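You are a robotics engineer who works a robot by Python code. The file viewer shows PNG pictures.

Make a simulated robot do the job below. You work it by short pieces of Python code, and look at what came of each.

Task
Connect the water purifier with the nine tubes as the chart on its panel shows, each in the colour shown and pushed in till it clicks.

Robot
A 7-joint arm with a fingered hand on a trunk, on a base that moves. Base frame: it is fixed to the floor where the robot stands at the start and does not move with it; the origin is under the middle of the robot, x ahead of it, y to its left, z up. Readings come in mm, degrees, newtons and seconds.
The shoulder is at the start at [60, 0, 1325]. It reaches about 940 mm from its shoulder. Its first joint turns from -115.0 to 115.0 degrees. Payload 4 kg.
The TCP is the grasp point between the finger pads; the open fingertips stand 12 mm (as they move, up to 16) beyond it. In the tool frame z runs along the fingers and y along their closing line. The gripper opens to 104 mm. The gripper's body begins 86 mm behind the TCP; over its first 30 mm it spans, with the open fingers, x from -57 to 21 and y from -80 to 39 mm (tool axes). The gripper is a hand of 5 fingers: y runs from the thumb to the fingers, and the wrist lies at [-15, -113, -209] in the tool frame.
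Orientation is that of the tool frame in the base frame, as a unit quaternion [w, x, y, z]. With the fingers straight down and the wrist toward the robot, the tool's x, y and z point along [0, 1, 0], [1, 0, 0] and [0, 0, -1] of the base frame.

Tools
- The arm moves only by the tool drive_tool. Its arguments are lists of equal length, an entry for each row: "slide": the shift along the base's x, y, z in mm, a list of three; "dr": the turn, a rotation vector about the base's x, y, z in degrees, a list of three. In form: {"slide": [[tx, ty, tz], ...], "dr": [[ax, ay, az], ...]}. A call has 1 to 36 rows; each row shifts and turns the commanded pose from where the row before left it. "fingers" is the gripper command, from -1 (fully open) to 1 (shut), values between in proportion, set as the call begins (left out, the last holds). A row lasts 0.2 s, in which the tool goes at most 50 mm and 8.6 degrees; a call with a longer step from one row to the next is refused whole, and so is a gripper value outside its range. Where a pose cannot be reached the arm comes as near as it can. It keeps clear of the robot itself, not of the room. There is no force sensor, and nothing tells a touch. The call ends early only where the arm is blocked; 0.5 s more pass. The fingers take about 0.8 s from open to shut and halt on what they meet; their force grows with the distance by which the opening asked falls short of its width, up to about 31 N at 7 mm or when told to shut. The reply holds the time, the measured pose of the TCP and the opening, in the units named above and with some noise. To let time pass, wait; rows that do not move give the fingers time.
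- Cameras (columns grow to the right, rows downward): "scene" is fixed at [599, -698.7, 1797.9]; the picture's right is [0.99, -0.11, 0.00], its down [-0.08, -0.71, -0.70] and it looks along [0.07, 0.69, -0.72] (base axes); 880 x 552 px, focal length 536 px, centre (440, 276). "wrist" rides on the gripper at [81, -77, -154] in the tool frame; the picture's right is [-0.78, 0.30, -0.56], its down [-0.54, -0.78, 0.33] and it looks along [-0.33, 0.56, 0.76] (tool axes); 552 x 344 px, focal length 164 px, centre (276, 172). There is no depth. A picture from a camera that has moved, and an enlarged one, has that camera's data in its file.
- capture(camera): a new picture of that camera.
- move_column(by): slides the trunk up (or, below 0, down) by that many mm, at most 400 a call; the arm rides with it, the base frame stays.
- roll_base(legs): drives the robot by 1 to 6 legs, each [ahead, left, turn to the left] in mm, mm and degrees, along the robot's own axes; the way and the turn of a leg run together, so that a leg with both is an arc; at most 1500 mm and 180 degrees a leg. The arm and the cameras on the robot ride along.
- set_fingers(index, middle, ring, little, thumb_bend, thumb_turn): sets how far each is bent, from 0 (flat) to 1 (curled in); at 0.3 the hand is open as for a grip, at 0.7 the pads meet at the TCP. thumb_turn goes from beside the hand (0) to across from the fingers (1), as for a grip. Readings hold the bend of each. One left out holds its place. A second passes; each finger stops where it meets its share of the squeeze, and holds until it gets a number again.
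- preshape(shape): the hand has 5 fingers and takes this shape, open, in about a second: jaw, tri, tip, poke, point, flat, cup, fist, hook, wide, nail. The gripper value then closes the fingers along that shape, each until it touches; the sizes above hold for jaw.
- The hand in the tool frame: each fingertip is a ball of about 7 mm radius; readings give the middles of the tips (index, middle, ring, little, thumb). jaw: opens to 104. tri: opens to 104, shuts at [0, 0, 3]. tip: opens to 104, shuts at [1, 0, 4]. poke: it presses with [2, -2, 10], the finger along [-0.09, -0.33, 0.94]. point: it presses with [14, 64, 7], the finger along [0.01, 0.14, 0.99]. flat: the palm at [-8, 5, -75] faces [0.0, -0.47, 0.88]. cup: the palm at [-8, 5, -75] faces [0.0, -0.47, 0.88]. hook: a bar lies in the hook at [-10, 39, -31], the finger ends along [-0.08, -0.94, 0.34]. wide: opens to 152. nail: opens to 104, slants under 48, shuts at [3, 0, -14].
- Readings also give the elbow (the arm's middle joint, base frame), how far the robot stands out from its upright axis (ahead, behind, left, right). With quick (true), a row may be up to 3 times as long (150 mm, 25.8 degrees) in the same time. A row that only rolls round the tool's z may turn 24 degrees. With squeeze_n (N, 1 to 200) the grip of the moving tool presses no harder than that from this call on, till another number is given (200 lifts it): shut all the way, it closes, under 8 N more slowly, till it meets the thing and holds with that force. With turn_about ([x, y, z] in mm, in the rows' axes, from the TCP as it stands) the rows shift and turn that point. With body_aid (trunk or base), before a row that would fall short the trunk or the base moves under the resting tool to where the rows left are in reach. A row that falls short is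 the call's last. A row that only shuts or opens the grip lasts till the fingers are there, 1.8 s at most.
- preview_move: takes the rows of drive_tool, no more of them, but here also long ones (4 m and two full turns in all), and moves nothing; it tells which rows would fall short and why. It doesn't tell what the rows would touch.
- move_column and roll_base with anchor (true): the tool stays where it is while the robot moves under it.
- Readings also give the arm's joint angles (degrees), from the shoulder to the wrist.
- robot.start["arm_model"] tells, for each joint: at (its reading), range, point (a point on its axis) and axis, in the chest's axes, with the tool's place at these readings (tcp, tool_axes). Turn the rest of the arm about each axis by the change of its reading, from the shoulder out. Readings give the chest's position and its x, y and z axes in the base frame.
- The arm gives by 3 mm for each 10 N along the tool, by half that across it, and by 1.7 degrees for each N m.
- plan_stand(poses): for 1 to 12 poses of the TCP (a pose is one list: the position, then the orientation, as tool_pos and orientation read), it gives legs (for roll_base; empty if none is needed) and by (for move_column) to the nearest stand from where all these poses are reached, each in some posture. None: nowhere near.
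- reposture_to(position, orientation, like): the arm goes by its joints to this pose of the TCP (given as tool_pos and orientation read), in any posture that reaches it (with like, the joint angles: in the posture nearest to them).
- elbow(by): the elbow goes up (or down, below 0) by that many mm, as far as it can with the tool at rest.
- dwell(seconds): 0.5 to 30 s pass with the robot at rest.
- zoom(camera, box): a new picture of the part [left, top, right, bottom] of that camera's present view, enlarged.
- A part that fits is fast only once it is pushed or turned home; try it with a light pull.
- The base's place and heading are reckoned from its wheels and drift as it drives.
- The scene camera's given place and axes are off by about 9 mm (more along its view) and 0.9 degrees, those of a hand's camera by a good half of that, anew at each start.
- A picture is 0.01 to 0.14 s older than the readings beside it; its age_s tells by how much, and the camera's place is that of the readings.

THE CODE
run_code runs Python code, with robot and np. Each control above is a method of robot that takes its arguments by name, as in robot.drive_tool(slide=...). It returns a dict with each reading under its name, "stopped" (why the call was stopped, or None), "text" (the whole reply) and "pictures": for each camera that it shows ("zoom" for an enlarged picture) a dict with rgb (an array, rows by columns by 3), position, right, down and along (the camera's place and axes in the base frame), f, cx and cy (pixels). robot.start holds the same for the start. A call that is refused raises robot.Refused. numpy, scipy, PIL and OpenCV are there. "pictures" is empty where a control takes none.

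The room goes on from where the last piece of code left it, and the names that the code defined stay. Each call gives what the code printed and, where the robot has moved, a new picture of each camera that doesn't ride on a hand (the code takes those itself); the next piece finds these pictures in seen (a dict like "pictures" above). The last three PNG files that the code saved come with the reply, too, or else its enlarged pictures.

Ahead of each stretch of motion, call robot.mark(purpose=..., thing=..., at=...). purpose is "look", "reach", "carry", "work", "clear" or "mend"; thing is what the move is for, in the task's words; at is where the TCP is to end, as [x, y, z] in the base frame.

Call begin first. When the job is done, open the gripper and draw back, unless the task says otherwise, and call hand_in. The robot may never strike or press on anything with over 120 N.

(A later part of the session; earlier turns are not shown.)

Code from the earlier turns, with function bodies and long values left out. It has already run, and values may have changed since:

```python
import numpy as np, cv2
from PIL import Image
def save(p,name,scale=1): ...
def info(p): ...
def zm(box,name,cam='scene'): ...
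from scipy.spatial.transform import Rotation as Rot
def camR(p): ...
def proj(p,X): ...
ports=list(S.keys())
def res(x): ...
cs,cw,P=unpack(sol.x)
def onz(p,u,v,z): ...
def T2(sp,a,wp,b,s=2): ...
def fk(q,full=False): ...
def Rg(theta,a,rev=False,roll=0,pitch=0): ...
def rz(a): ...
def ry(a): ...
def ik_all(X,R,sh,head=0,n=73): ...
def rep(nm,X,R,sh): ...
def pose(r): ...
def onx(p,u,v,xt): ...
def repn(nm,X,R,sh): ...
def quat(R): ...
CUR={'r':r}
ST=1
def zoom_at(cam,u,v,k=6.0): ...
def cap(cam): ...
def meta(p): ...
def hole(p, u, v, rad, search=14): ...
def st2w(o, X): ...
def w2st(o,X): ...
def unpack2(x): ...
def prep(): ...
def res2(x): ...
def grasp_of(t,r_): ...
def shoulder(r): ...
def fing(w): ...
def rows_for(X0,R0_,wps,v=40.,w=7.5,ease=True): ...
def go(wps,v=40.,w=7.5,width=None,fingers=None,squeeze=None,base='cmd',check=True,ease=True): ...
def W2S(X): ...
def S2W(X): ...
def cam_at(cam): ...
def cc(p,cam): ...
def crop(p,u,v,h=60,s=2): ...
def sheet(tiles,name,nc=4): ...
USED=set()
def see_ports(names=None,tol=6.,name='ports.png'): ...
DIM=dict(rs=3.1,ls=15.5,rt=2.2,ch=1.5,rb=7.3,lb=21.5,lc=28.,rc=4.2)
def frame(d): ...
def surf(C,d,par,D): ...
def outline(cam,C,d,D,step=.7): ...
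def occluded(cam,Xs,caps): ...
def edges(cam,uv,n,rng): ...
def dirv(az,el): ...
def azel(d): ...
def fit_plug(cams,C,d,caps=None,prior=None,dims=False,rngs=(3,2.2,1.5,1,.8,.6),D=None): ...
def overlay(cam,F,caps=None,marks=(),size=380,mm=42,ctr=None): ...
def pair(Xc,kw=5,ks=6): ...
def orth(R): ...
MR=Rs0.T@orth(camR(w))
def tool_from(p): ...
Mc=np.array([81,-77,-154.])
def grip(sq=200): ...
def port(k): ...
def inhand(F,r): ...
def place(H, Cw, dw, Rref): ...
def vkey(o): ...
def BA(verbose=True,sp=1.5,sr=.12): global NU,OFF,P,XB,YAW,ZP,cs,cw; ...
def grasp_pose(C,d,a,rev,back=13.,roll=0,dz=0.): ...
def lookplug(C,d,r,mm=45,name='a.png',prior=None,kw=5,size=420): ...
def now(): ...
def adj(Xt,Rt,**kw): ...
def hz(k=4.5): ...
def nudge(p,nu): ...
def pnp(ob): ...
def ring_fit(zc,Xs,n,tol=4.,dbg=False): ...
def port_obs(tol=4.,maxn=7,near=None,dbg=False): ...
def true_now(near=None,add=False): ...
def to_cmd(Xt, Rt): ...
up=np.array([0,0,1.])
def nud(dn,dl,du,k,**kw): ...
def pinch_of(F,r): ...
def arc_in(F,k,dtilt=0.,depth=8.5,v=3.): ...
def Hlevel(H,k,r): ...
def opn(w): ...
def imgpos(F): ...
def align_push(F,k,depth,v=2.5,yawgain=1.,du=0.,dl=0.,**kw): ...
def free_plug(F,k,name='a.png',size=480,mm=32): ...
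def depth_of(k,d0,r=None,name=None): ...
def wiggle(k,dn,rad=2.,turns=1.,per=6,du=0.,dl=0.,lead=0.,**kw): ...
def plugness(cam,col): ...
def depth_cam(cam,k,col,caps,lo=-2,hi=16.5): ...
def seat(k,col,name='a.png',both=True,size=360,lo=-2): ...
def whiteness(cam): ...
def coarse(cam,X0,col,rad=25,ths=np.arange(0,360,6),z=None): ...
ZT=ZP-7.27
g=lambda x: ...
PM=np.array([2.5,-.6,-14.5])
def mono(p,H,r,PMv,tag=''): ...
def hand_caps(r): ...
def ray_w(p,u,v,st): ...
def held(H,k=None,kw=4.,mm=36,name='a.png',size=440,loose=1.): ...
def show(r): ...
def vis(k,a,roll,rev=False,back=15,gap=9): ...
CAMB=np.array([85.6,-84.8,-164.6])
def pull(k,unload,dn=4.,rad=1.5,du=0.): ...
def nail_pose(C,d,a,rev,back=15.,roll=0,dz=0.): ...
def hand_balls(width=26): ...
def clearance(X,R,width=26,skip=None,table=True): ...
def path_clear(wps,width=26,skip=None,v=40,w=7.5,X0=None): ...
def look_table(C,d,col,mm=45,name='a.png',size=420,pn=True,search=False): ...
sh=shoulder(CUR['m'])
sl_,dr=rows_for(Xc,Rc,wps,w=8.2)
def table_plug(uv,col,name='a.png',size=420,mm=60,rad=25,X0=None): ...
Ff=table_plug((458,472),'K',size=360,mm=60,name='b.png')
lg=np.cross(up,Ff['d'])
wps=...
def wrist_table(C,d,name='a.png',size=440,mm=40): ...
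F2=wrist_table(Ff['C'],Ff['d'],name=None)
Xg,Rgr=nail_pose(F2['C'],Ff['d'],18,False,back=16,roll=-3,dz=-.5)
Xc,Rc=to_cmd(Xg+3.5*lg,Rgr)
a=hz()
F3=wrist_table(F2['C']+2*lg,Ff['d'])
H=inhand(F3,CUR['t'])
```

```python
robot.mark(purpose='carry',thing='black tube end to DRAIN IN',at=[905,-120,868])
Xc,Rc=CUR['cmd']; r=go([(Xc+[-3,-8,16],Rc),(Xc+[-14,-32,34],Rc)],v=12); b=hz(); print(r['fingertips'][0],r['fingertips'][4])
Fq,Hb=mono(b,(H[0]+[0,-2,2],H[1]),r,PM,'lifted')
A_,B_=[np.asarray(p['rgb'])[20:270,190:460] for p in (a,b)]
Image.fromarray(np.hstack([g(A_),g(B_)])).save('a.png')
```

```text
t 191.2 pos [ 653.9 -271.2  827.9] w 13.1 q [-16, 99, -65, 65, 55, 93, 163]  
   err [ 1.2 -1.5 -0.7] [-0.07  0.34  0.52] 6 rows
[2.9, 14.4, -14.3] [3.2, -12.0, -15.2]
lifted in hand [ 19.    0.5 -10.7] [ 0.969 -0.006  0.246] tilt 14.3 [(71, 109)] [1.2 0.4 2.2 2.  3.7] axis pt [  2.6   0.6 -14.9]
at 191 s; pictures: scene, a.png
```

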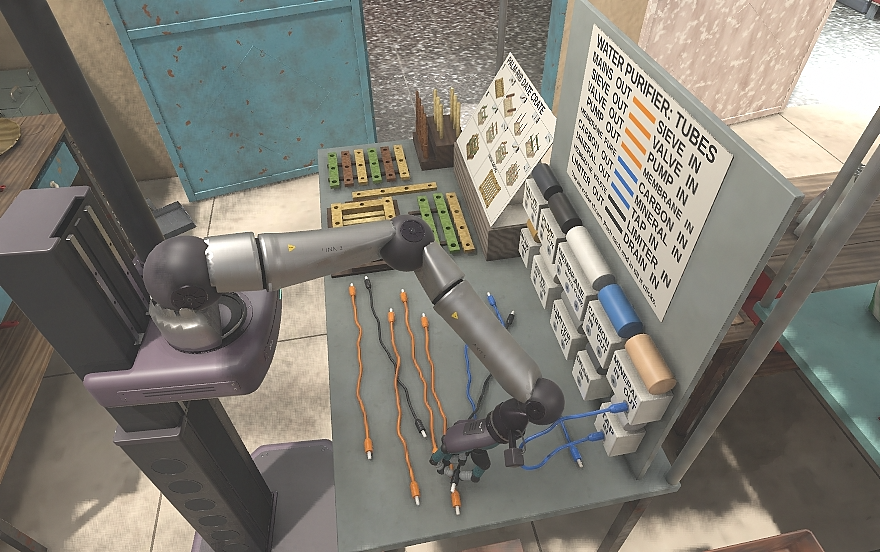

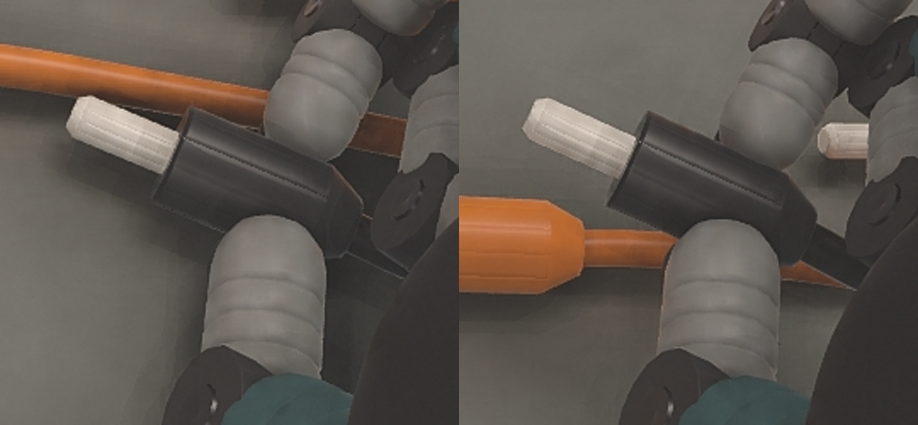

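```python
r=grip(12); c=hz(); Fq,Hc=mono(c,Hb,r,PM,'firm')
Xc,Rc=CUR['cmd']; r=go([(Xc+[-18,-25,25],Rc),(Xc+[-35,-50,70],Rg(-100,18))],v=20); d_=hz(); Fq,Hd=mono(d_,Hc,r,PM,'drawn')
A_,B_=[np.asarray(p['rgb'])[20:270,190:460] for p in (c,d_)]
Image.fromarray(np.hstack([g(A_),g(B_)])).save('a.png')
```

```text
t 191.8 pos [ 653.4 -271.3  828.1] w 12.4 q [-16, 99, -65, 65, 55, 93, 163]  
   tips [2.9, 14.4, -14.3] [3.3, -10.7, -15.5]
firm in hand [ 19.2   0.6 -10.9] [0.969 0.004 0.247] tilt 14.3 [(75, 108)] [1.2 0.4 2.1 2.2 4.1] axis pt [  2.7   0.5 -15.2]
t 193.9 pos [ 617.8 -321.1  897.5] w 12.3 q [-20, 93, -70, 82, 51, 84, 142]  
   err [ 0.1 -1.4 -1.1] [-0.17  0.53  0.31] 7 rows
drawn in hand [18.9  2.  -7.8] [0.914 0.07  0.399] tilt 23.6 [(60, 121)] [0.9 0.4 1.7 1.5 2.7] axis pt [  2.6   0.7 -15. ]
at 194 s; pictures: scene, a.png
```

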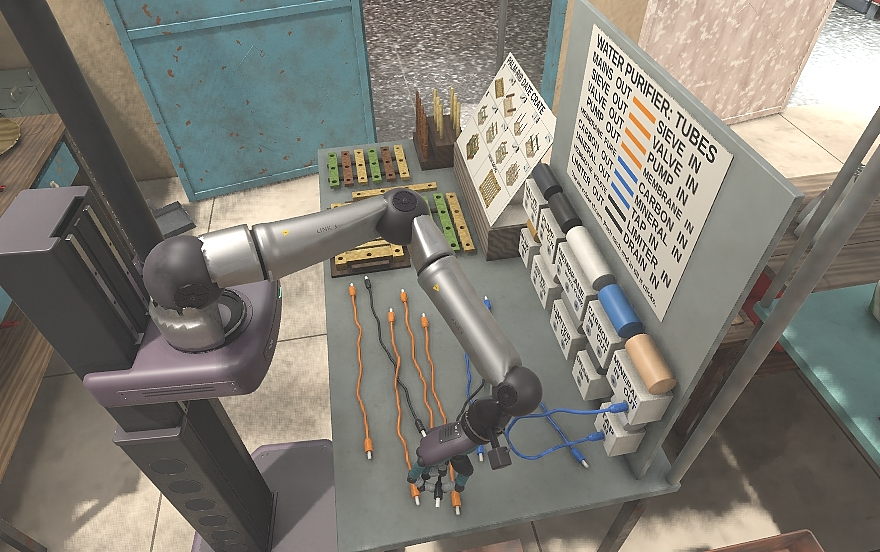

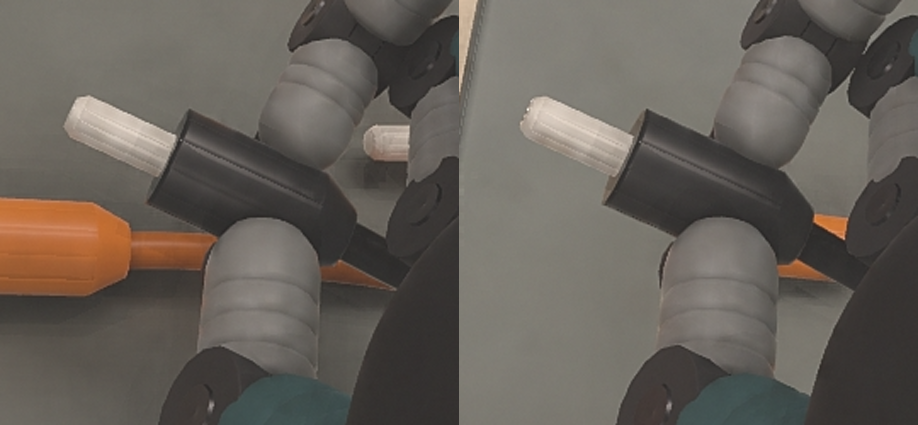

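```python
from scipy.optimize import minimize
def loop_shape(k1,k2,L=415.,lg=75.,N=26,bias=0.):
    n=dirv(YAW,0); A=P[k1]-29*n; Bq=P[k2]-29*n; h=L/N; s=np.linspace(0,1,N+1)[:,None]
    X0=A*(1-s)+Bq*s-n*150*np.sin(np.pi*s)**.7+np.cross(up,n)*bias*np.sin(np.pi*s)
    def E(x):
        X=np.vstack([A+n*h,A,x.reshape(-1,3),Bq,Bq+n*h]); e=np.diff(X,axis=0); Ln=np.linalg.norm(e,axis=1); c=X[2:]-2*X[1:-1]+X[:-2]; kb=lg**3/h**3; ks=400.; pen=np.minimum(X[:,2]-ZT-2.7,0)
        En=.5*kb*(c**2).sum()+.5*ks*((Ln-h)**2).sum()+h*X[:,2].sum()+50*(pen**2).sum(); G=np.zeros_like(X); G[2:]+=kb*c; G[1:-1]-=2*kb*c; G[:-2]+=kb*c
        t=ks*((Ln-h)/Ln)[:,None]*e; G[1:]+=t; G[:-1]-=t; G[:,2]+=h+100*pen; return En,G[2:-2].ravel()
    so=minimize(E,X0[1:-1].ravel(),jac=True,method='L-BFGS-B',options=dict(maxiter=4000,maxfun=8000)); return np.vstack([A,so.x.reshape(-1,3),Bq])
LOOPS={}
sp=cam_at('scene'); z=cc(zoom_at('scene',565,430,k=4.5),'scene'); im=np.asarray(z['rgb']).copy()
for lg_,colr in ((65,(255,0,0)),(85,(0,255,0)),(105,(255,255,0))):
    Lp=loop_shape('TAP IN','MINERAL OUT',lg=lg_)
    for u,v in proj(z,Lp): cv2.circle(im,(int(u),int(v)),2,colr,-1)
Image.fromarray(im).save('a.png')
```

```text
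at 194 s; pictures: a.png
```

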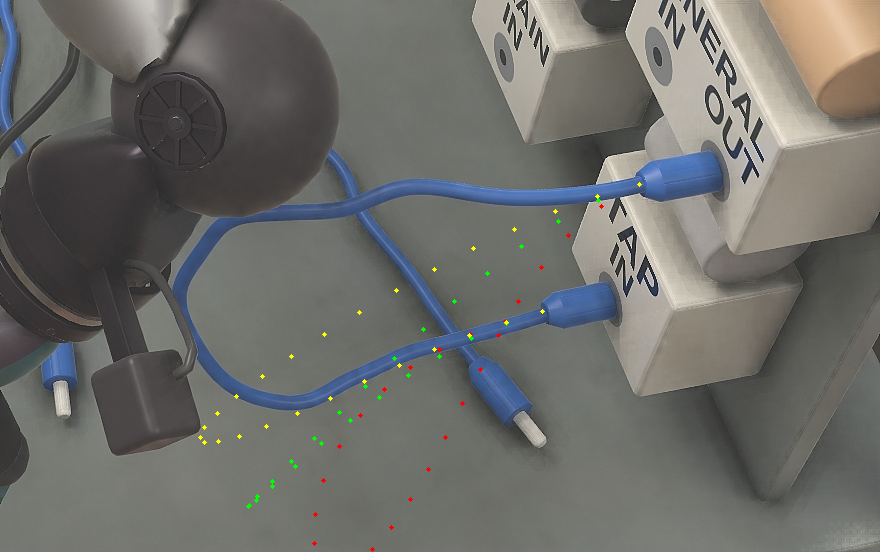

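```python
k='DRAIN IN'; Pp,n=port(k); l=np.cross(up,n); B=np.array([n,l,up])
Hd=(np.array([19.,0.6,-10.2]),dirv(0,15.5)); r,nu=true_now()
dw=dirv(YAW,11.); Xp,Rp=place(Hd,Pp-14*n-15*dw,dw,Rg(YAW,26.5)); print(clearance(Xp,Rp,14),clearance(Xp+19.5*n,Rp,14))
Xc,Rc=to_cmd(Xp,Rp)
wps=[(np.array([660,-190,905.]),Rg(-60,19)),(np.array([745,-112,890.]),Rg(-15,23)),(Xc-30*n+3*up,Rc),(Xc,Rc)]; print(path_clear(wps,14))
r=go(wps,v=32,w=7.5); e_=hz()
F5,H5=held(Hd,k,size=480)
```

```text
[(18.0, 'MEMBRANE', 'camera'), (36.5, 'DRAIN', 'thumb'), (36.8, 'CARBON', 'camera')] [(-1.5, 'MEMBRANE', 'camera'), (17.0, 'DRAIN', 'thumb'), (26.1, 'CARBON', 'camera')]
[(17.5, 'MEMBRANE', 'camera', 16), (34.8, 'CARBON', 'camera', 16), (37.0, 'DRAIN', 'thumb', 16), (59.8, 'MEMBRANE can', 'camera', 15)]
t 198.2 pos [ 879.2 -123.2  852.8] w 12.3 q [-45, 93, -61, 79, 50, 23, 90]  
   err [-0.4 -1.7 -1.3] [-0.53  0.04  0.04] 18 rows
plug azel [ 4.7 12.3] q [(18, 78), (58, 107)] sd [0.2  0.16 0.3  1.09 1.85] | in hand [ 19.6  -0.7 -12.8] [ 0.971 -0.007  0.238]
  rel. to port (in, left, up): tip [-14.55   1.07   2.12] shoulder [-29.2    1.03  -1.07]
at 198 s; pictures: scene, a.png
```

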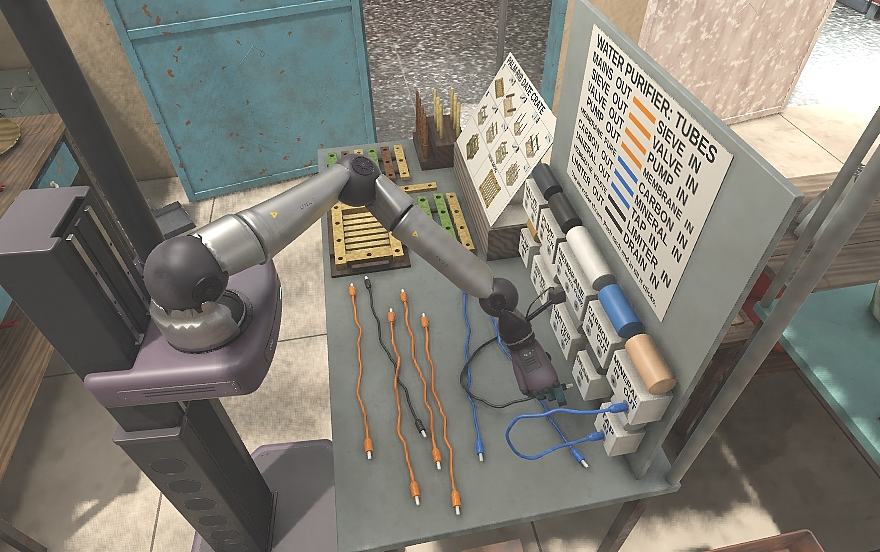

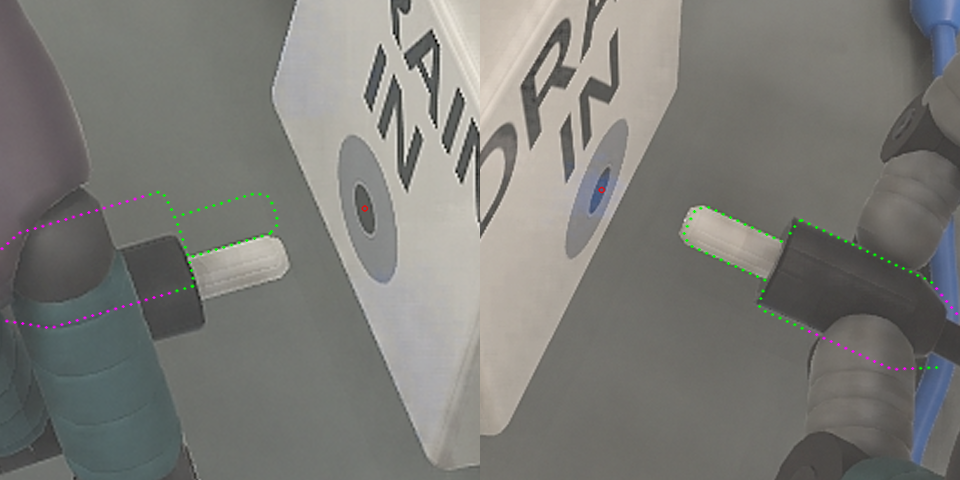

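```python
def held(H,k=None,kw=4.,mm=36,name='a.png',size=440,search=(0,3,-3,6,-6),loose=1.):
    Pp,n=port(k) if k else (None,None)
    r,nu=true_now(near=Pp); X,R=pose(r); C,d=X+R@H[0],R@H[1]
    ctr=C-3*d if k is None or np.linalg.norm(Pp-C)>45 else (C-10*d+Pp)/2
    cams=pair(ctr,kw=kw); cams[1]=nudge(cams[1],nu); caps=hand_caps(r); wr=C-cams[1]['position']; wr/=np.linalg.norm(wr); best=None
    for s_ in search:
        C0=C+s_*wr; F=fit_plug(cams,C0,d,caps,lambda C_,d_:np.r_[(C_-C0)/(3*loose),(d_-d)/(.1*loose)],rngs=(3,2.,1.3,.8,.6)); F['s']=2*F['q'][0][0]+F['q'][1][0]
        if best is None or F['s']>best['s']: best=F
        if best['q'][0][0]>.72*best['q'][0][1] and best['q'][1][0]>.6*best['q'][1][1]: break
    F=best; F['cams']=cams; F['caps']=caps; Hn=inhand(F,r)
    print('plug azel',np.round(azel(F['d']),1),'q',F['q'],'sd',F['sd'].round(2),'| in hand',Hn[0].round(1),Hn[1].round(3))
    if k:
        l=np.cross([0,0,1.],n); B=np.array([n,l,[0,0,1.]]); print('  rel. to port (in, left, up): tip',(B@(F['C']+15*F['d']-Pp)).round(2),'shoulder',(B@(F['C']-Pp)).round(2))
    if name: Image.fromarray(np.hstack([overlay(c,F,caps,marks=[Pp] if k else [],size=size,mm=mm,ctr=ctr) for c in cams])).save(name)
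    return F,Hn
ob=port_obs(dbg=True)
F5,H5=held(H5,k,size=480,search=(0,4,8,11))
```

```text
LIMITER OUT [-6.8  1.5] 0.36 44
DRAIN IN [-2.7 -1.8] 0.4 31
plug azel [ 5.2 10.4] q [(60, 76), (58, 100)] sd [0.11 0.09 0.16 0.59 0.9 ] | in hand [18.1  2.8 -6.3] [ 0.963 -0.015  0.269]
  rel. to port (in, left, up): tip [-12.87  -2.31  -4.86] shoulder [-27.62  -2.48  -7.58]
at 198 s; pictures: a.png
```

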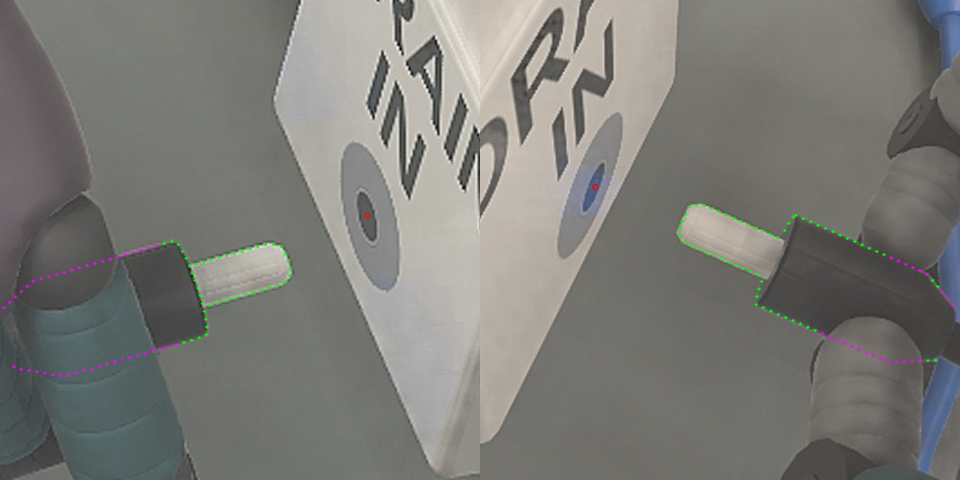

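```python
import inspect
def port_obs(tol=4.,maxn=7,near=None,dbg=False,gmin=.33):
    wc=cam_at('wrist'); caps=hand_caps(now()); cand=[]; out=[]
    for k in ports:
        if k in USED: continue
        Xs=W2S(P[k]); d=Xs-wc['position']; q=d@camR(wc)
        if q[2]<20: continue
        u,v=proj(wc,Xs)
        if 8<u<544 and 8<v<336 and d@port(k)[1]/np.linalg.norm(d)>.08 and not occluded(wc,Xs[None],caps)[0]: cand.append((np.linalg.norm(Xs-(wc['position'] if near is None else near)),k))
    for _,k in sorted(cand)[:maxn]:
        Xs,n=port(k); z=zoom_at('wrist',*proj(wc,Xs))
        if dbg: print(k,end=' ')
        uv,good,con=ring_fit(cc(z,'wrist'),Xs,n,tol,dbg)
        if good>gmin and con>12: out.append(dict(k=k,c='w',p=meta(z),uv=tuple(uv),st=ST,s=0.8))
    return out
F5,H5=held(H5,k,name=None)
X,R=pose(CUR['t']); sp=cam_at('scene'); z=cc(zoom_at('scene',*proj(sp,X+R@CAMB)),'scene'); im=np.asarray(z['rgb']).copy()
cor=np.array([[i,j,m] for i in (-12.5,12.5) for j in (-12.5,12.5) for m in (-26.5,-1.5)]); Cc=X+(Mc+cor@MR.T)@R.T; uv=proj(z,Cc)
for i in range(8):
    for j in range(i):
        if (cor[i]!=cor[j]).sum()==1: cv2.line(im,tuple(uv[i].astype(int)),tuple(uv[j].astype(int)),(0,255,0),1)
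Image.fromarray(im[130:420,280:620]).resize((680,580),Image.LANCZOS).save('a.png'); print(((Cc-Pp)@B.T).round(1).max(0))
```

```text
pnp 1 [-0.51  0.02 -0.15 -0.    0.   -0.  ] res px 0.0
plug azel [ 5.3 10.4] q [(63, 78), (46, 101)] sd [0.15 0.09 0.17 0.54 1.06] | in hand [18.6  2.8 -6.1] [ 0.963 -0.015  0.27 ]
  rel. to port (in, left, up): tip [-12.86  -2.25  -4.98] shoulder [-27.61  -2.43  -7.69]
[-20.4 105.2 183.4]
at 198 s; pictures: a.png
```

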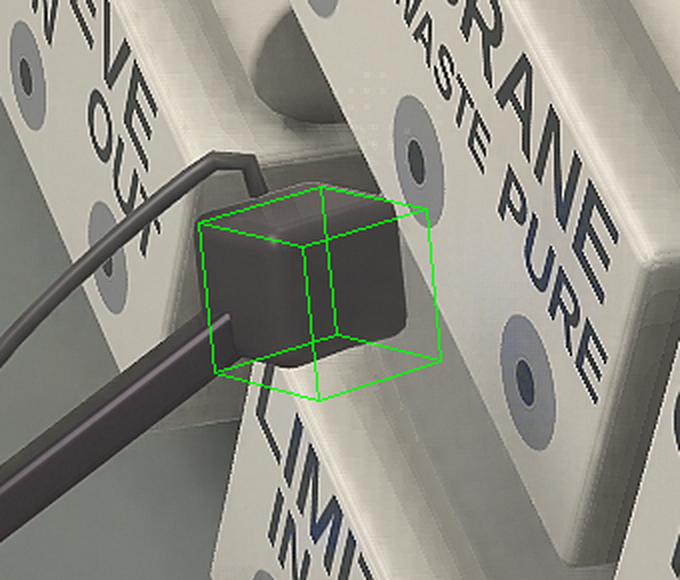

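```python
CAMB=np.array([83.,-85.,-166.])
src=None
def hand_balls(width=26):
    h=width/2+7; i=np.array([2.8,h,-13.5]); t=np.array([2,-h-1,-15.3]); idp=i+[1,17,-6.5]; ip=np.array([6,min(44,h+25),-43]); tdp=t+[0,-21,-4]; tp=np.array([0,-36-h*.3,-52])
    L=[('index',i,idp,8),('index',idp,ip,10),('index',ip,[13,31,-78],11),('thumb',t,tdp,9),('thumb',tdp,tp,11.5),('thumb',tp,[0,-38,-95],20),
       ('middle',[-9,32,-27],[-8,34,-78],10.5),('ring',[-27,25,-31],[-29,29,-79],10.5),('little',[-43,18,-41],[-48,21,-80],10.5),('middle',[-9,32,-27],[-9,7,-29],9.5),('ring',[-27,25,-31],[-26,1,-36],9.5),('little',[-43,18,-41],[-39,-1,-43],9),
       ('palm',[-38,15,-90],[-33,-60,-150],21),('palm',[3,18,-92],[0,-60,-150],21),('wrist',[-15,-65,-145],[-15,-113,-209],44),('camera',CAMB,CAMB+.01,16.5),('bracket',CAMB,[20,-85,-172],10)]
    out=[];nm=[]
    for n_,a,b,rr in L:
        a,b=np.array(a,float),np.array(b,float)
        for s in np.linspace(0,1,max(2,int(np.linalg.norm(b-a)/6))): out.append(np.r_[a+(b-a)*s,rr]); nm.append(n_)
    return np.array(out),np.array(nm)
def pinch_of(F,r):
    X,R=pose(r); mid=X+R@PM; return F['C']+((mid-F['C'])@F['d'])*F['d']
def tilt_of(R,k): return np.degrees(np.arcsin((R[:,2]@port(k)[1])))
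def enter(F,k,a_end=None,depth=8.5,v=4.,run=True,**kw):
    Pp,n=port(k); l=np.cross(up,n); X,R=pose(CUR['t']); Q=pinch_of(F,CUR['t']); T0=F['C']+15*F['d']; L=np.linalg.norm(T0-Q); az,ph=azel(F['d']); q=R.T@(Q-X); wps=[]; R1=rz(np.radians(azel(n)[0]-az))@R
    dt=0 if a_end is None else a_end-tilt_of(R1,k); gap=(T0-Pp)@n
    for s_,tin in ((1,max(gap+2,-5)),(1,-1.),(1,3.5),(.6,5.),(.25,6.5),(0,depth)):
        p_=np.radians(ph*s_); T=Pp+n*tin+up*np.tan(p_)*np.clip(tin,0,3)*.85; Qt=T-L*(n*np.cos(p_)+up*np.sin(p_))
        Rt=Rot.from_rotvec(-l*np.radians(dt*(1-s_))).as_matrix()@R1; wps.append(to_cmd(Qt-Rt@q,Rt)); last=(Qt-Rt@q,Rt)
    print('clear at end',clearance(*last,14,skip=k),'home',clearance(last[0]+n*(14.4-depth+3),last[1],14,skip=k)[:2])
    return go(wps,v=v,w=3,check=False,**kw) if run else wps
def Hlevel(H,k,r):
    X,R=pose(r); n=port(k)[1]; q=H[0]+((PM-H[0])@H[1])*H[1]; dd=R.T@n; return q+dd*np.linalg.norm(H[0]-q),dd
robot.mark(purpose='work',thing='black tube end into DRAIN IN',at=(pose(CUR['t'])[0]+27*n+10*up).round().tolist())
r=enter(F5,k,a_end=30)
F6,H6=held(Hlevel(H5,k,r),k,size=480,search=(0,3,-3),loose=1.5)
```

```text
clear at end [(13.4, 'MEMBRANE', 'camera'), (16.3, 'DRAIN', 'thumb'), (29.8, 'LIMITER', 'thumb')] home [(4.5, 'MEMBRANE', 'camera'), (7.5, 'DRAIN', 'thumb')]
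t 200.5 pos [ 899.9 -119.6  864.2] w 12.1 q [-45, 95, -63, 76, 50, 23, 94]  
   err [-1.  -2.4 -1.1] [-0.68  0.1  -0.01] 9 rows
pnp 1 [-0.55  0.83  0.   -0.01  0.   -0.  ] res px 0.0
plug azel [5.  1.9] q [(26, 79), (67, 101)] sd [0.16 0.09 0.18 0.63 1.29] | in hand [15.8  2.6 -3. ] [ 0.881 -0.025  0.472]
  rel. to port (in, left, up): tip [ 6.58 -0.29  0.8 ] shoulder [-8.41 -0.4   0.31]
at 200 s; pictures: scene, a.png
```

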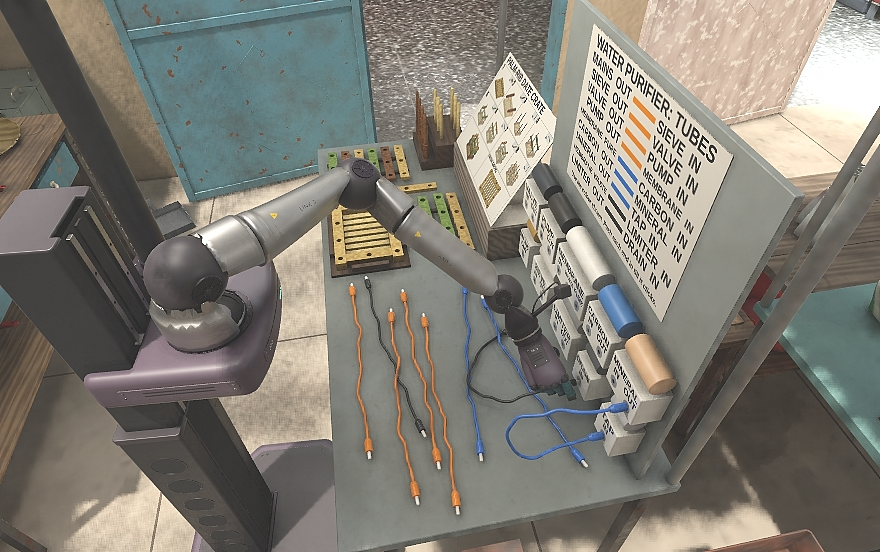

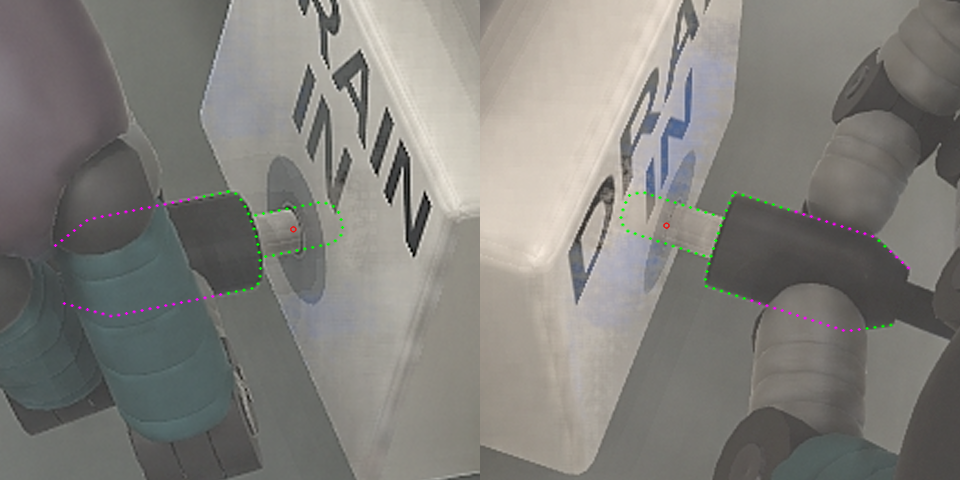

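```python
r=wiggle(k,14,1.6,2,du=-1.0,fingers=1,squeeze_n=18)
res=seat(k,'K',both=False,size=420,lo=5); print(clearance(*pose(now()),14,skip=k))
```

```text
t 203.4 w 12.5 lag n,l,u [-3.9 -2.4 -1.2] None
DRAIN IN depth scene 16.37 (0.24) wrist 15.43 (0.42)
[(3.0, 'MEMBRANE', 'camera'), (5.0, 'DRAIN', 'thumb'), (24.1, 'LIMITER', 'thumb')]
at 203 s; pictures: scene, a.png
```

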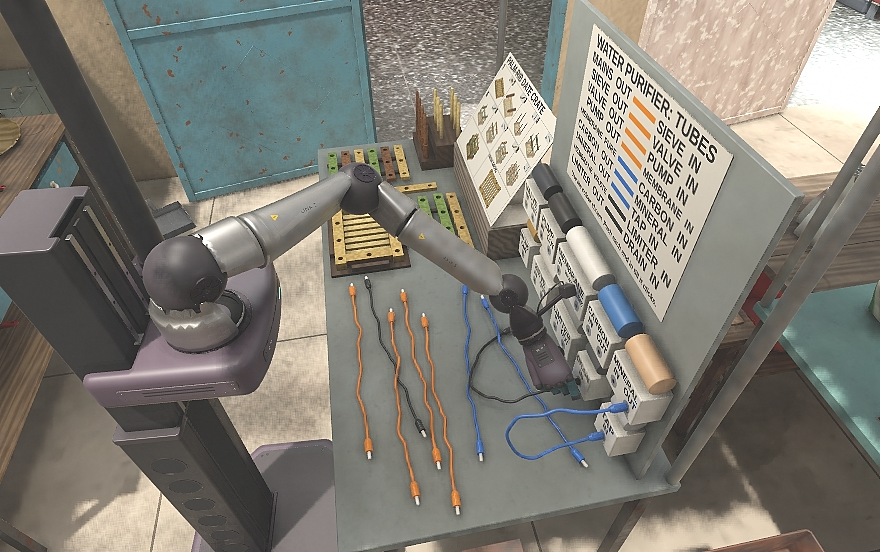

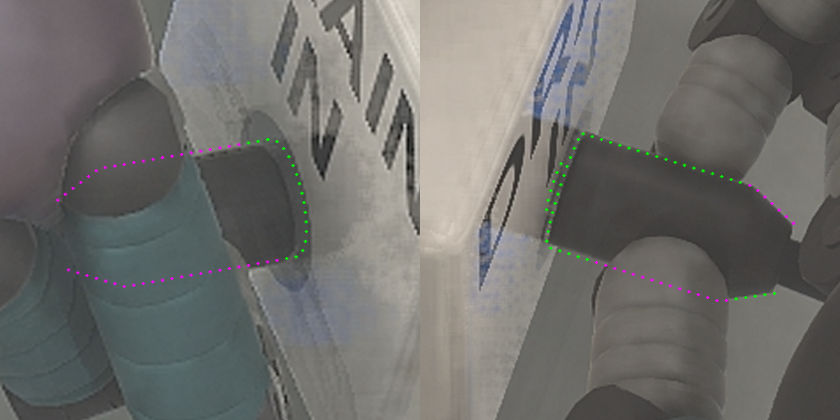

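```python
def seat(k,col,name='a.png',both=False,size=360,lo=5):
    Pp,n=port(k); r,nu=true_now(near=Pp) if both else (now(),np.zeros(6)); caps=hand_caps(r); cams=pair(Pp-8*n,kw=5); cams[1]=nudge(cams[1],nu); res=[depth_cam(c,k,col,caps,lo,hi=(15.3 if col=='K' and i==0 else 17)) for i,c in enumerate(cams)]
    print(k,'depth scene %.2f (%.2f) wrist %.2f (%.2f)'%(res[0]+res[1]))
    if name: Image.fromarray(np.hstack([overlay(c,dict(C=Pp+((15 if np.isnan(x[0]) else x[0])-15)*n,d=n,D=dict(DIM,ls=1.5,ch=.1)),caps,size=size,mm=26,ctr=Pp-8*n) for c,x in zip(cams,res)])).save(name)
    return res
seat(k,'K',name=None)
r=pull(k,5.5,3.5,du=1.2); res=seat(k,'K')
```

```text
DRAIN IN depth scene 14.78 (0.15) wrist 15.44 (0.41)
t 205.3 w 11.4 lag n,l,u [ 2.6 -1.2 -0.7] None
DRAIN IN depth scene 14.66 (0.15) wrist 15.04 (0.47)
at 205 s; pictures: scene, a.png
```

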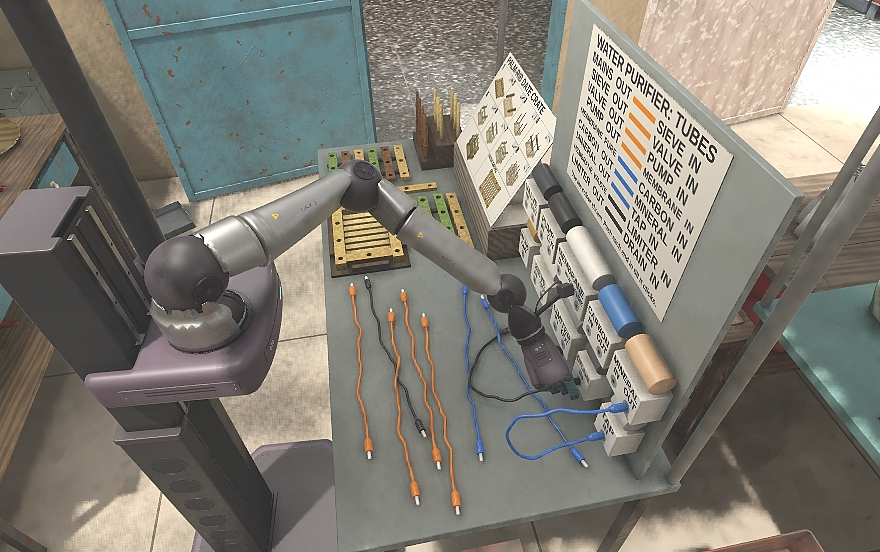

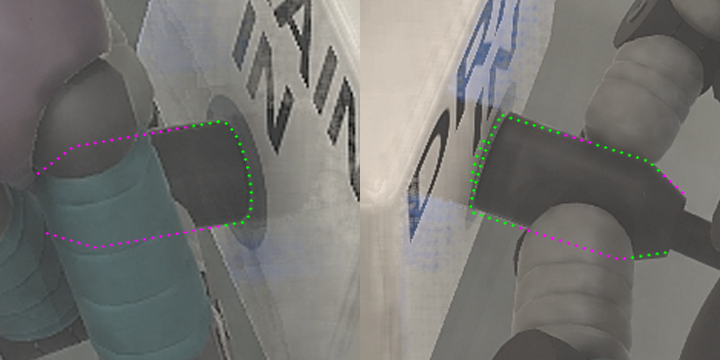

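```python
USED.add(k); wf=cap('wrist'); save(wf,'w.png',2)
z=zm([440,270,600,420],'b.png')
```

```text
at 205 s; pictures: w.png, b.png
```

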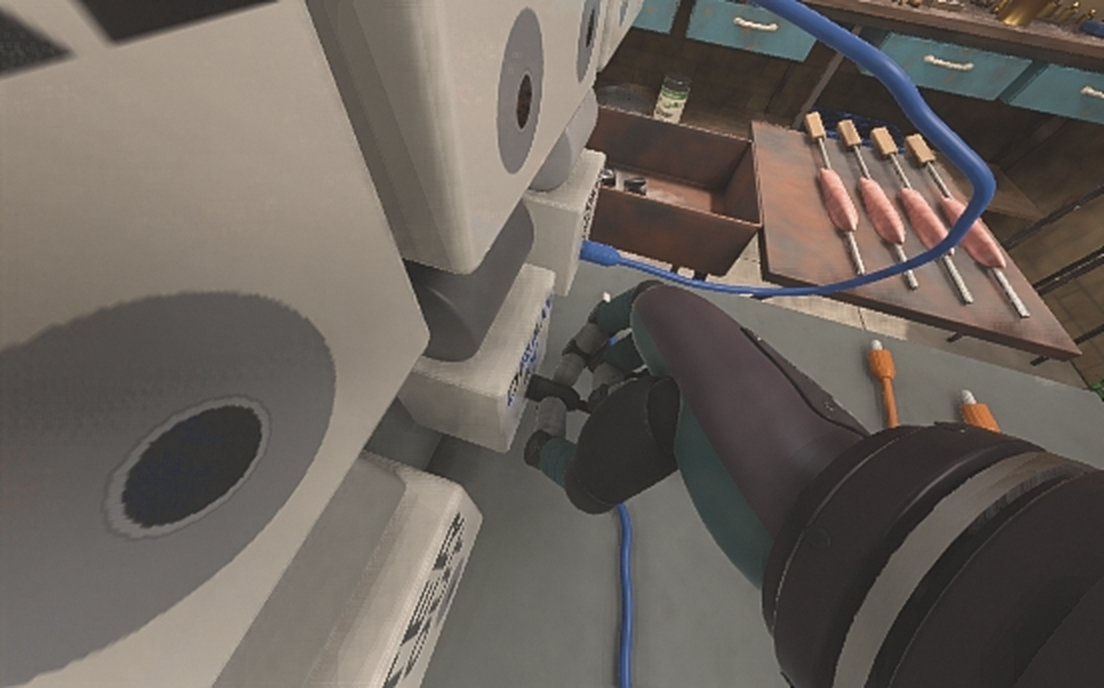

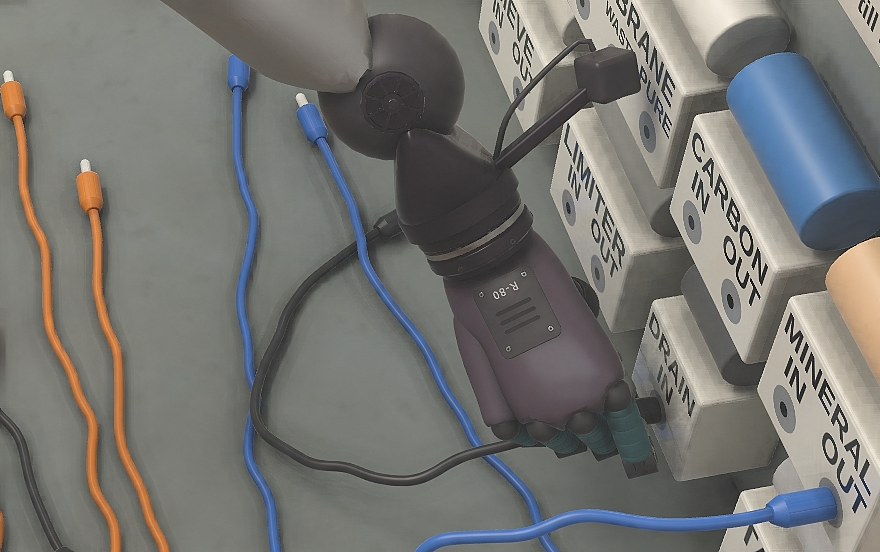

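```python
zc=cc(z,'scene'); r_=onz(zc,377,232,ZP); r2=onz(zc,340,262,ZT+3); d0=dirv(azel(r_-r2)[0]-3,0); C0=r_+28.5*d0; print(r_,C0,azel(d0))
Xg,Rgr=nail_pose(C0,d0,13,False,back=16,roll=-3); print(clearance(Xg,Rgr))
def release(k,w=26):
    Xc,Rc=CUR['cmd']; Pp,n=port(k); robot.mark(purpose='clear',thing='tube end in '+k,at=(Xc-20*n+30*up).round().tolist()); go([(Xc+1.5*n,Rc)],width=w); Xc,Rc=CUR['cmd']
    return (Xc-14*n+30*up,Rc)
w0=release(k)
robot.mark(purpose='reach',thing='other end of the black tube',at=Xg.round().tolist())
wps=[w0,(np.array([835,-30,885.]),Rg(20,21)),(Xg+[0,0,32],Rgr)]; print(path_clear(wps,skip=k)); r=go(wps,v=36)
F2=wrist_table(C0,d0,mm=70,size=520)
```

```text
[807.8678299   74.2908116  808.07983061] [832.4315016   88.74335576 808.07983061] (np.float64(30.471307423520617), np.float64(0.0))
[(9.3, 'table', 'ring'), (61.7, 'LIMITER', 'index'), (74.4, 'SIEVE', 'index')]
t 206.2 pos [ 906.7 -117.   864.7] w 25.3 q [-44, 95, -64, 75, 50, 24, 95]  
   err [-0.7 -0.4 -0.8] [-0.67 -0.12 -0.01] 1 rows
[(11.7, 'MEMBRANE', 'camera', 0), (14.4, 'DRAIN', 'thumb', 0), (22.6, 'MEMBRANE can', 'camera', 0), (41.3, 'table', 'ring', 8)]
t 208.7 pos [821.9  77.2 825.3] w 26.2 q [-65, 94, -59, 78, 42, 28, 84]  
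   err [ 1.9 -2.7 -1.9] [-0.34  0.02  0.11] 9 rows
plug (hand camera) [834.   86.7 808. ] [24.1  0.1] [(74, 112)]
at 209 s; pictures: scene, a.png
```

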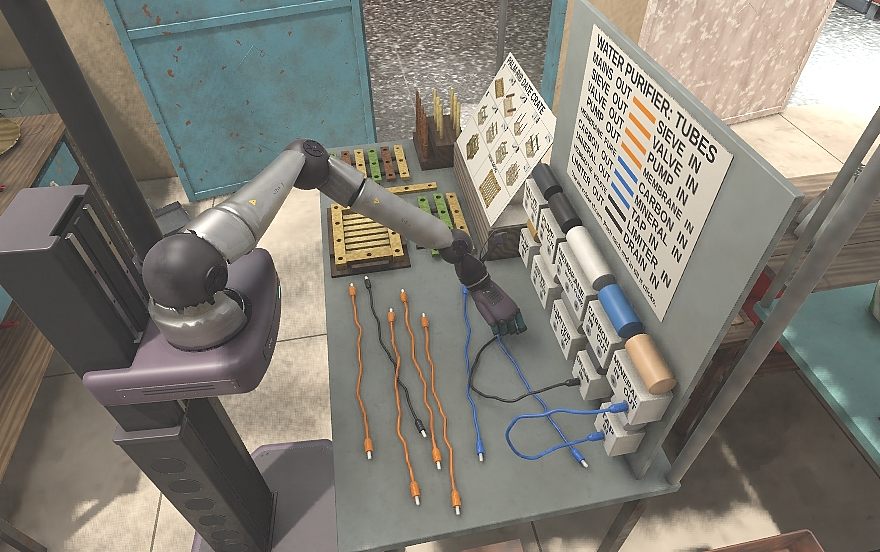

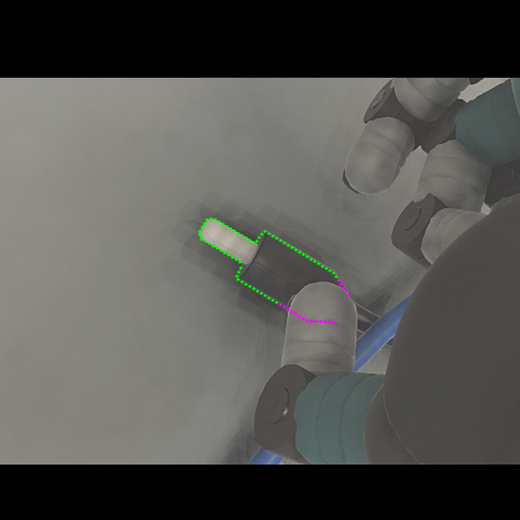

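```python
def pick(F,a=18,back=16,side=0.,dz=0.,sq=9,name='a.png'):
    Xg,Rgr=nail_pose(F['C'],F['d'],a,False,back=back,roll=-3,dz=dz); lg=np.cross(up,F['d']); Xc,Rc=to_cmd(Xg+side*lg,Rgr)
    go([(Xc+[0,0,10],Rc),(Xc,Rc)],v=11,w=5); r=grip(sq); G=wrist_table(F['C']+.7*side*lg,F['d'],name=name,size=400,mm=36); H=inhand(G,CUR['t']); q=H[0]+((PM-H[0])@H[1])*H[1]
    print('in hand',H[0].round(1),H[1].round(3),'axis pt',q.round(1)); sh_=(-10.2-q[2])/.76*np.array([-.40,.40,.76]); return (H[0]+sh_*.7,H[1])
H=pick(F2,a=13,back=15)
```

```text
t 210.2 pos [818.6  79.1 796.3] w 26.1 q [-64, 100, -61, 72, 42, 34, 94]  
   err [-0.9 -1.2 -0.8] [-0.43 -0.06  0.4 ] 5 rows
t 212.0 pos [818.4  79.4 796.2] w 7.5 q [-64, 100, -61, 72, 42, 34, 94]  
   tips [3.1, 8.5, -12.2] [3.3, -15.0, -14.5]
plug (hand camera) [832.4  89.8 808.2] [25.2  0.1] [(50, 104)]
in hand [16.3 -2.3 -6.8] [ 0.974 -0.013  0.224] axis pt [  1.5  -2.1 -10.2]
at 212 s; pictures: scene, a.png
```

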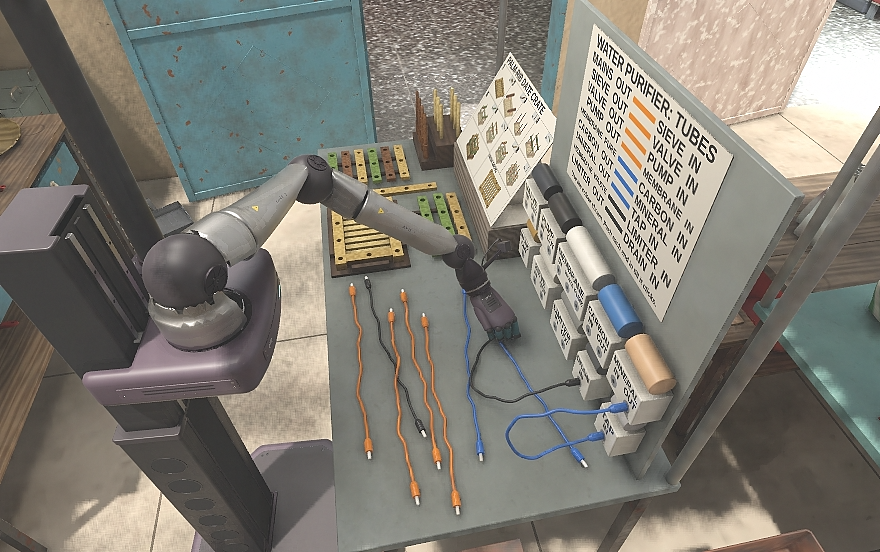

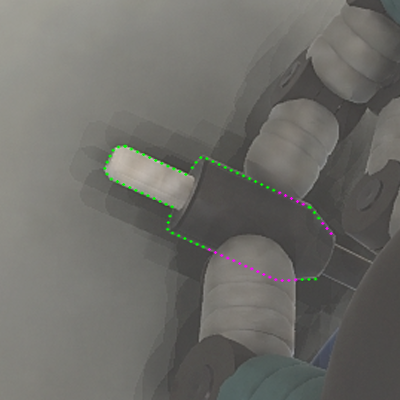

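```python
def pre_pose(H,k,a_h,gap=14.,roll=0.):
    Pp,n=port(k); tilt=np.degrees(np.arctan2(H[1][2],H[1][0])); dw=dirv(azel(n)[0],max(a_h-tilt,0.)); Xp,Rp=place(H,Pp-gap*n-15*dw,dw,Rg(azel(n)[0],a_h,False,roll)); return Xp,Rp
k='LIMITER OUT'; Pp,n=port(k); l=np.cross(up,n); B=np.array([n,l,up])
H=(np.array([15.2,-2.1,-7.]),H[1]); Xp,Rp=pre_pose(H,k,25.5); robot.mark(purpose='carry',thing='black tube end to LIMITER OUT',at=(Xp+28*n+8*up).round().tolist())
Xc,Rc=CUR['cmd']; wps=[(Xc+[3,0,18],Rc),(np.array([850,35,845.]),Rg(12,20)),(Xp-8*n,Rp),(Xp,Rp)]; print(path_clear(wps,14))
r=go(wps,v=26); F5,H5=held(H,k,size=480)
```

```text
[(18.4, 'MEMBRANE', 'camera', 5), (20.4, 'table', 'ring', 0), (31.9, 'PUMP', 'camera', 3), (33.9, 'LIMITER', 'thumb', 5)]
t 214.6 pos [875.4 -28.7 857.6] w 4.5 q [-55, 97, -66, 74, 47, 35, 103]  
   err [ 0.6 -0.1 -1.4] [-0.37  0.05  0.2 ] 8 rows
pnp 2 [-0.67  0.79 -1.41 -0.01 -0.   -0.01] res px 0.2
plug azel [ 5.  15.9] q [(60, 72), (54, 111)] sd [0.11 0.08 0.15 0.5  0.79] | in hand [17.1 -2.6 -8.1] [ 0.986 -0.014  0.166]
  rel. to port (in, left, up): tip [-11.98   2.09   0.81] shoulder [-26.4    1.98  -3.3 ]
at 215 s; pictures: scene, a.png
```

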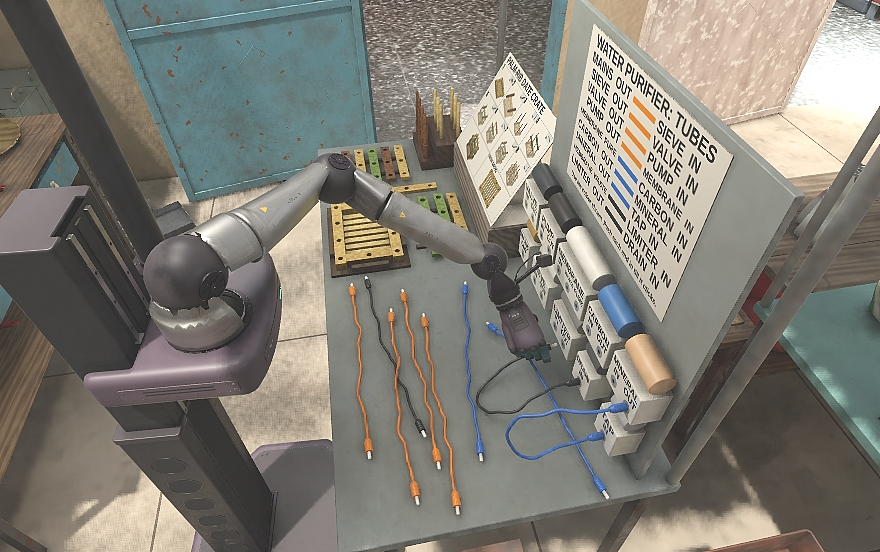

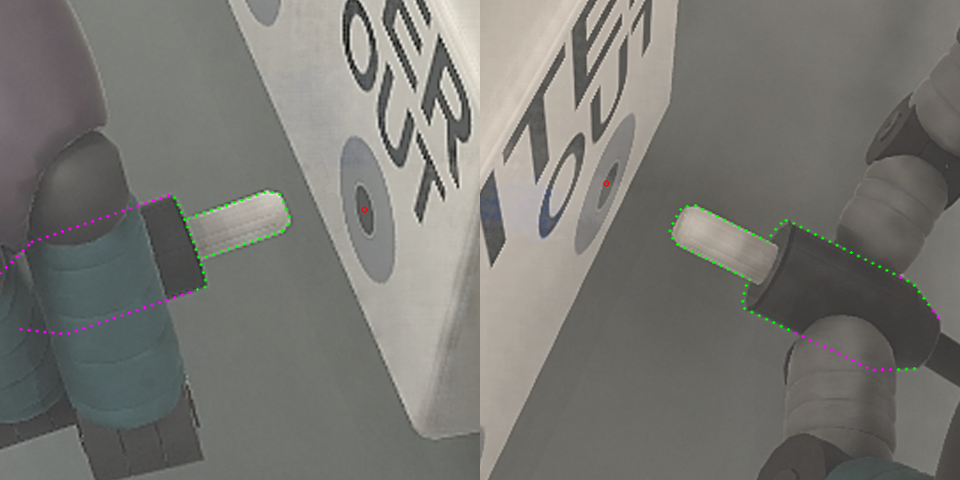

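```python
robot.mark(purpose='work',thing='black tube end into LIMITER OUT',at=(pose(CUR['t'])[0]+27*n+7*up).round().tolist())
r=enter(F5,k,a_end=30)
F6,H6=held(Hlevel(H5,k,r),k,size=480,search=(0,3,-3),loose=1.5)
```

```text
clear at end [(11.5, 'MEMBRANE', 'camera'), (14.1, 'LIMITER', 'thumb'), (26.9, 'DRAIN', 'index')] home [(2.6, 'MEMBRANE', 'camera'), (5.2, 'LIMITER', 'thumb')]
t 216.9 pos [893.3 -29.4 865. ] w 4.6 q [-54, 98, -68, 73, 47, 33, 106]  
   err [-1.7 -0.5 -1.8] [-0.34  0.13 -0.01] 8 rows
pnp 1 [ 0.25 -0.28  0.08  0.   -0.    0.  ] res px 0.0
plug azel [7.  5.1] q [(37, 73), (60, 103)] sd [0.16 0.1  0.19 0.53 1.31] | in hand [13.5 -2.5 -3.4] [ 0.906 -0.06   0.418]
  rel. to port (in, left, up): tip [4.86 0.06 0.54] shoulder [-10.07  -0.56  -0.78]
at 217 s; pictures: scene, a.png
```

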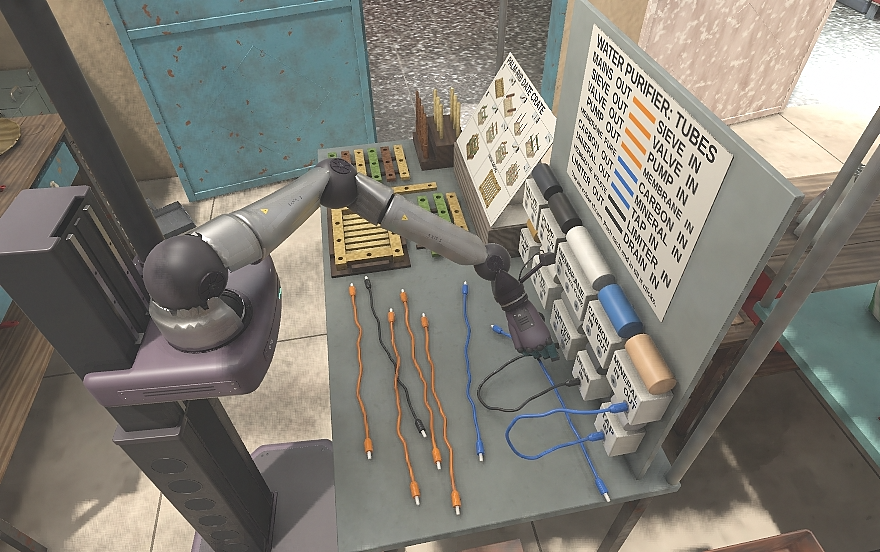

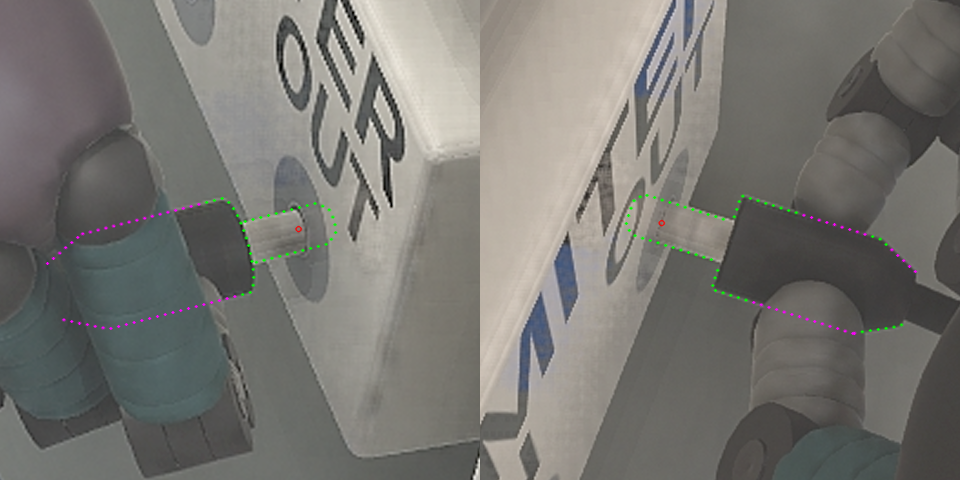

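```python
def home(F,k,a_end=None,extra=6.5,rad=1.6,sq=18,per=6,turns=2):
    Pp,n=port(k); l=np.cross(up,n); X,R=pose(CUR['t']); Q=pinch_of(F,CUR['t']); q=R.T@(Q-X); D=(F['C']-Pp)@n+15
    dt=0 if a_end is None else a_end-tilt_of(R,k); Rt=Rot.from_rotvec(-l*np.radians(dt)).as_matrix()@R; Q1=Pp+((Q-Pp)@n)*n
    X1,R1=to_cmd(Q1-Rt@q,Rt); Xc,Rc=CUR['cmd']; dn=14.5-D+extra; a_=np.radians(tilt_of(Rt,k)); du=-.6*5*np.sin(a_)*np.cos(a_)/(1+np.sin(a_)**2); N=per*turns
    pts=[(Xc+X1)/2,X1]+[X1+i/(N+1)*(dn*n+du*up)+rad*(np.cos(2*np.pi*i/per)*l+np.sin(2*np.pi*i/per)*up) for i in range(1,N+1)]+[X1+dn*n+du*up]
    sl=np.diff(np.array([Xc]+pts),axis=0); dr=sl*0; dr[:2]=np.degrees(Rot.from_matrix(R1@Rc.T).as_rotvec())/2
    print('clear at home',clearance(Q1-Rt@q+(14.5-D+3)*n,Rt,14,skip=k)[:2])
    r=robot.drive_tool(slide=sl.tolist(),dr=dr.tolist(),fingers=1,squeeze_n=sq); CUR['m']=r; CUR['cmd']=(pts[-1],R1); e=np.array(r['tool_pos'])-pts[-1]; print('t',r['clock'],'w',r['width'],'lag n,l,u',np.round([e@n,e@l,e@up],1),r['stopped']); return r
r=home(F6,k,a_end=33); res=seat(k,'K',size=420)
```

```text
clear at home [(3.8, 'LIMITER', 'thumb'), (9.9, 'MEMBRANE', 'camera')]
t 220.3 w 3.5 lag n,l,u [-6.2 -1.3 -1.9] None
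LIMITER OUT depth scene 14.80 (0.23) wrist 14.21 (0.35)
at 220 s; pictures: scene, a.png
```

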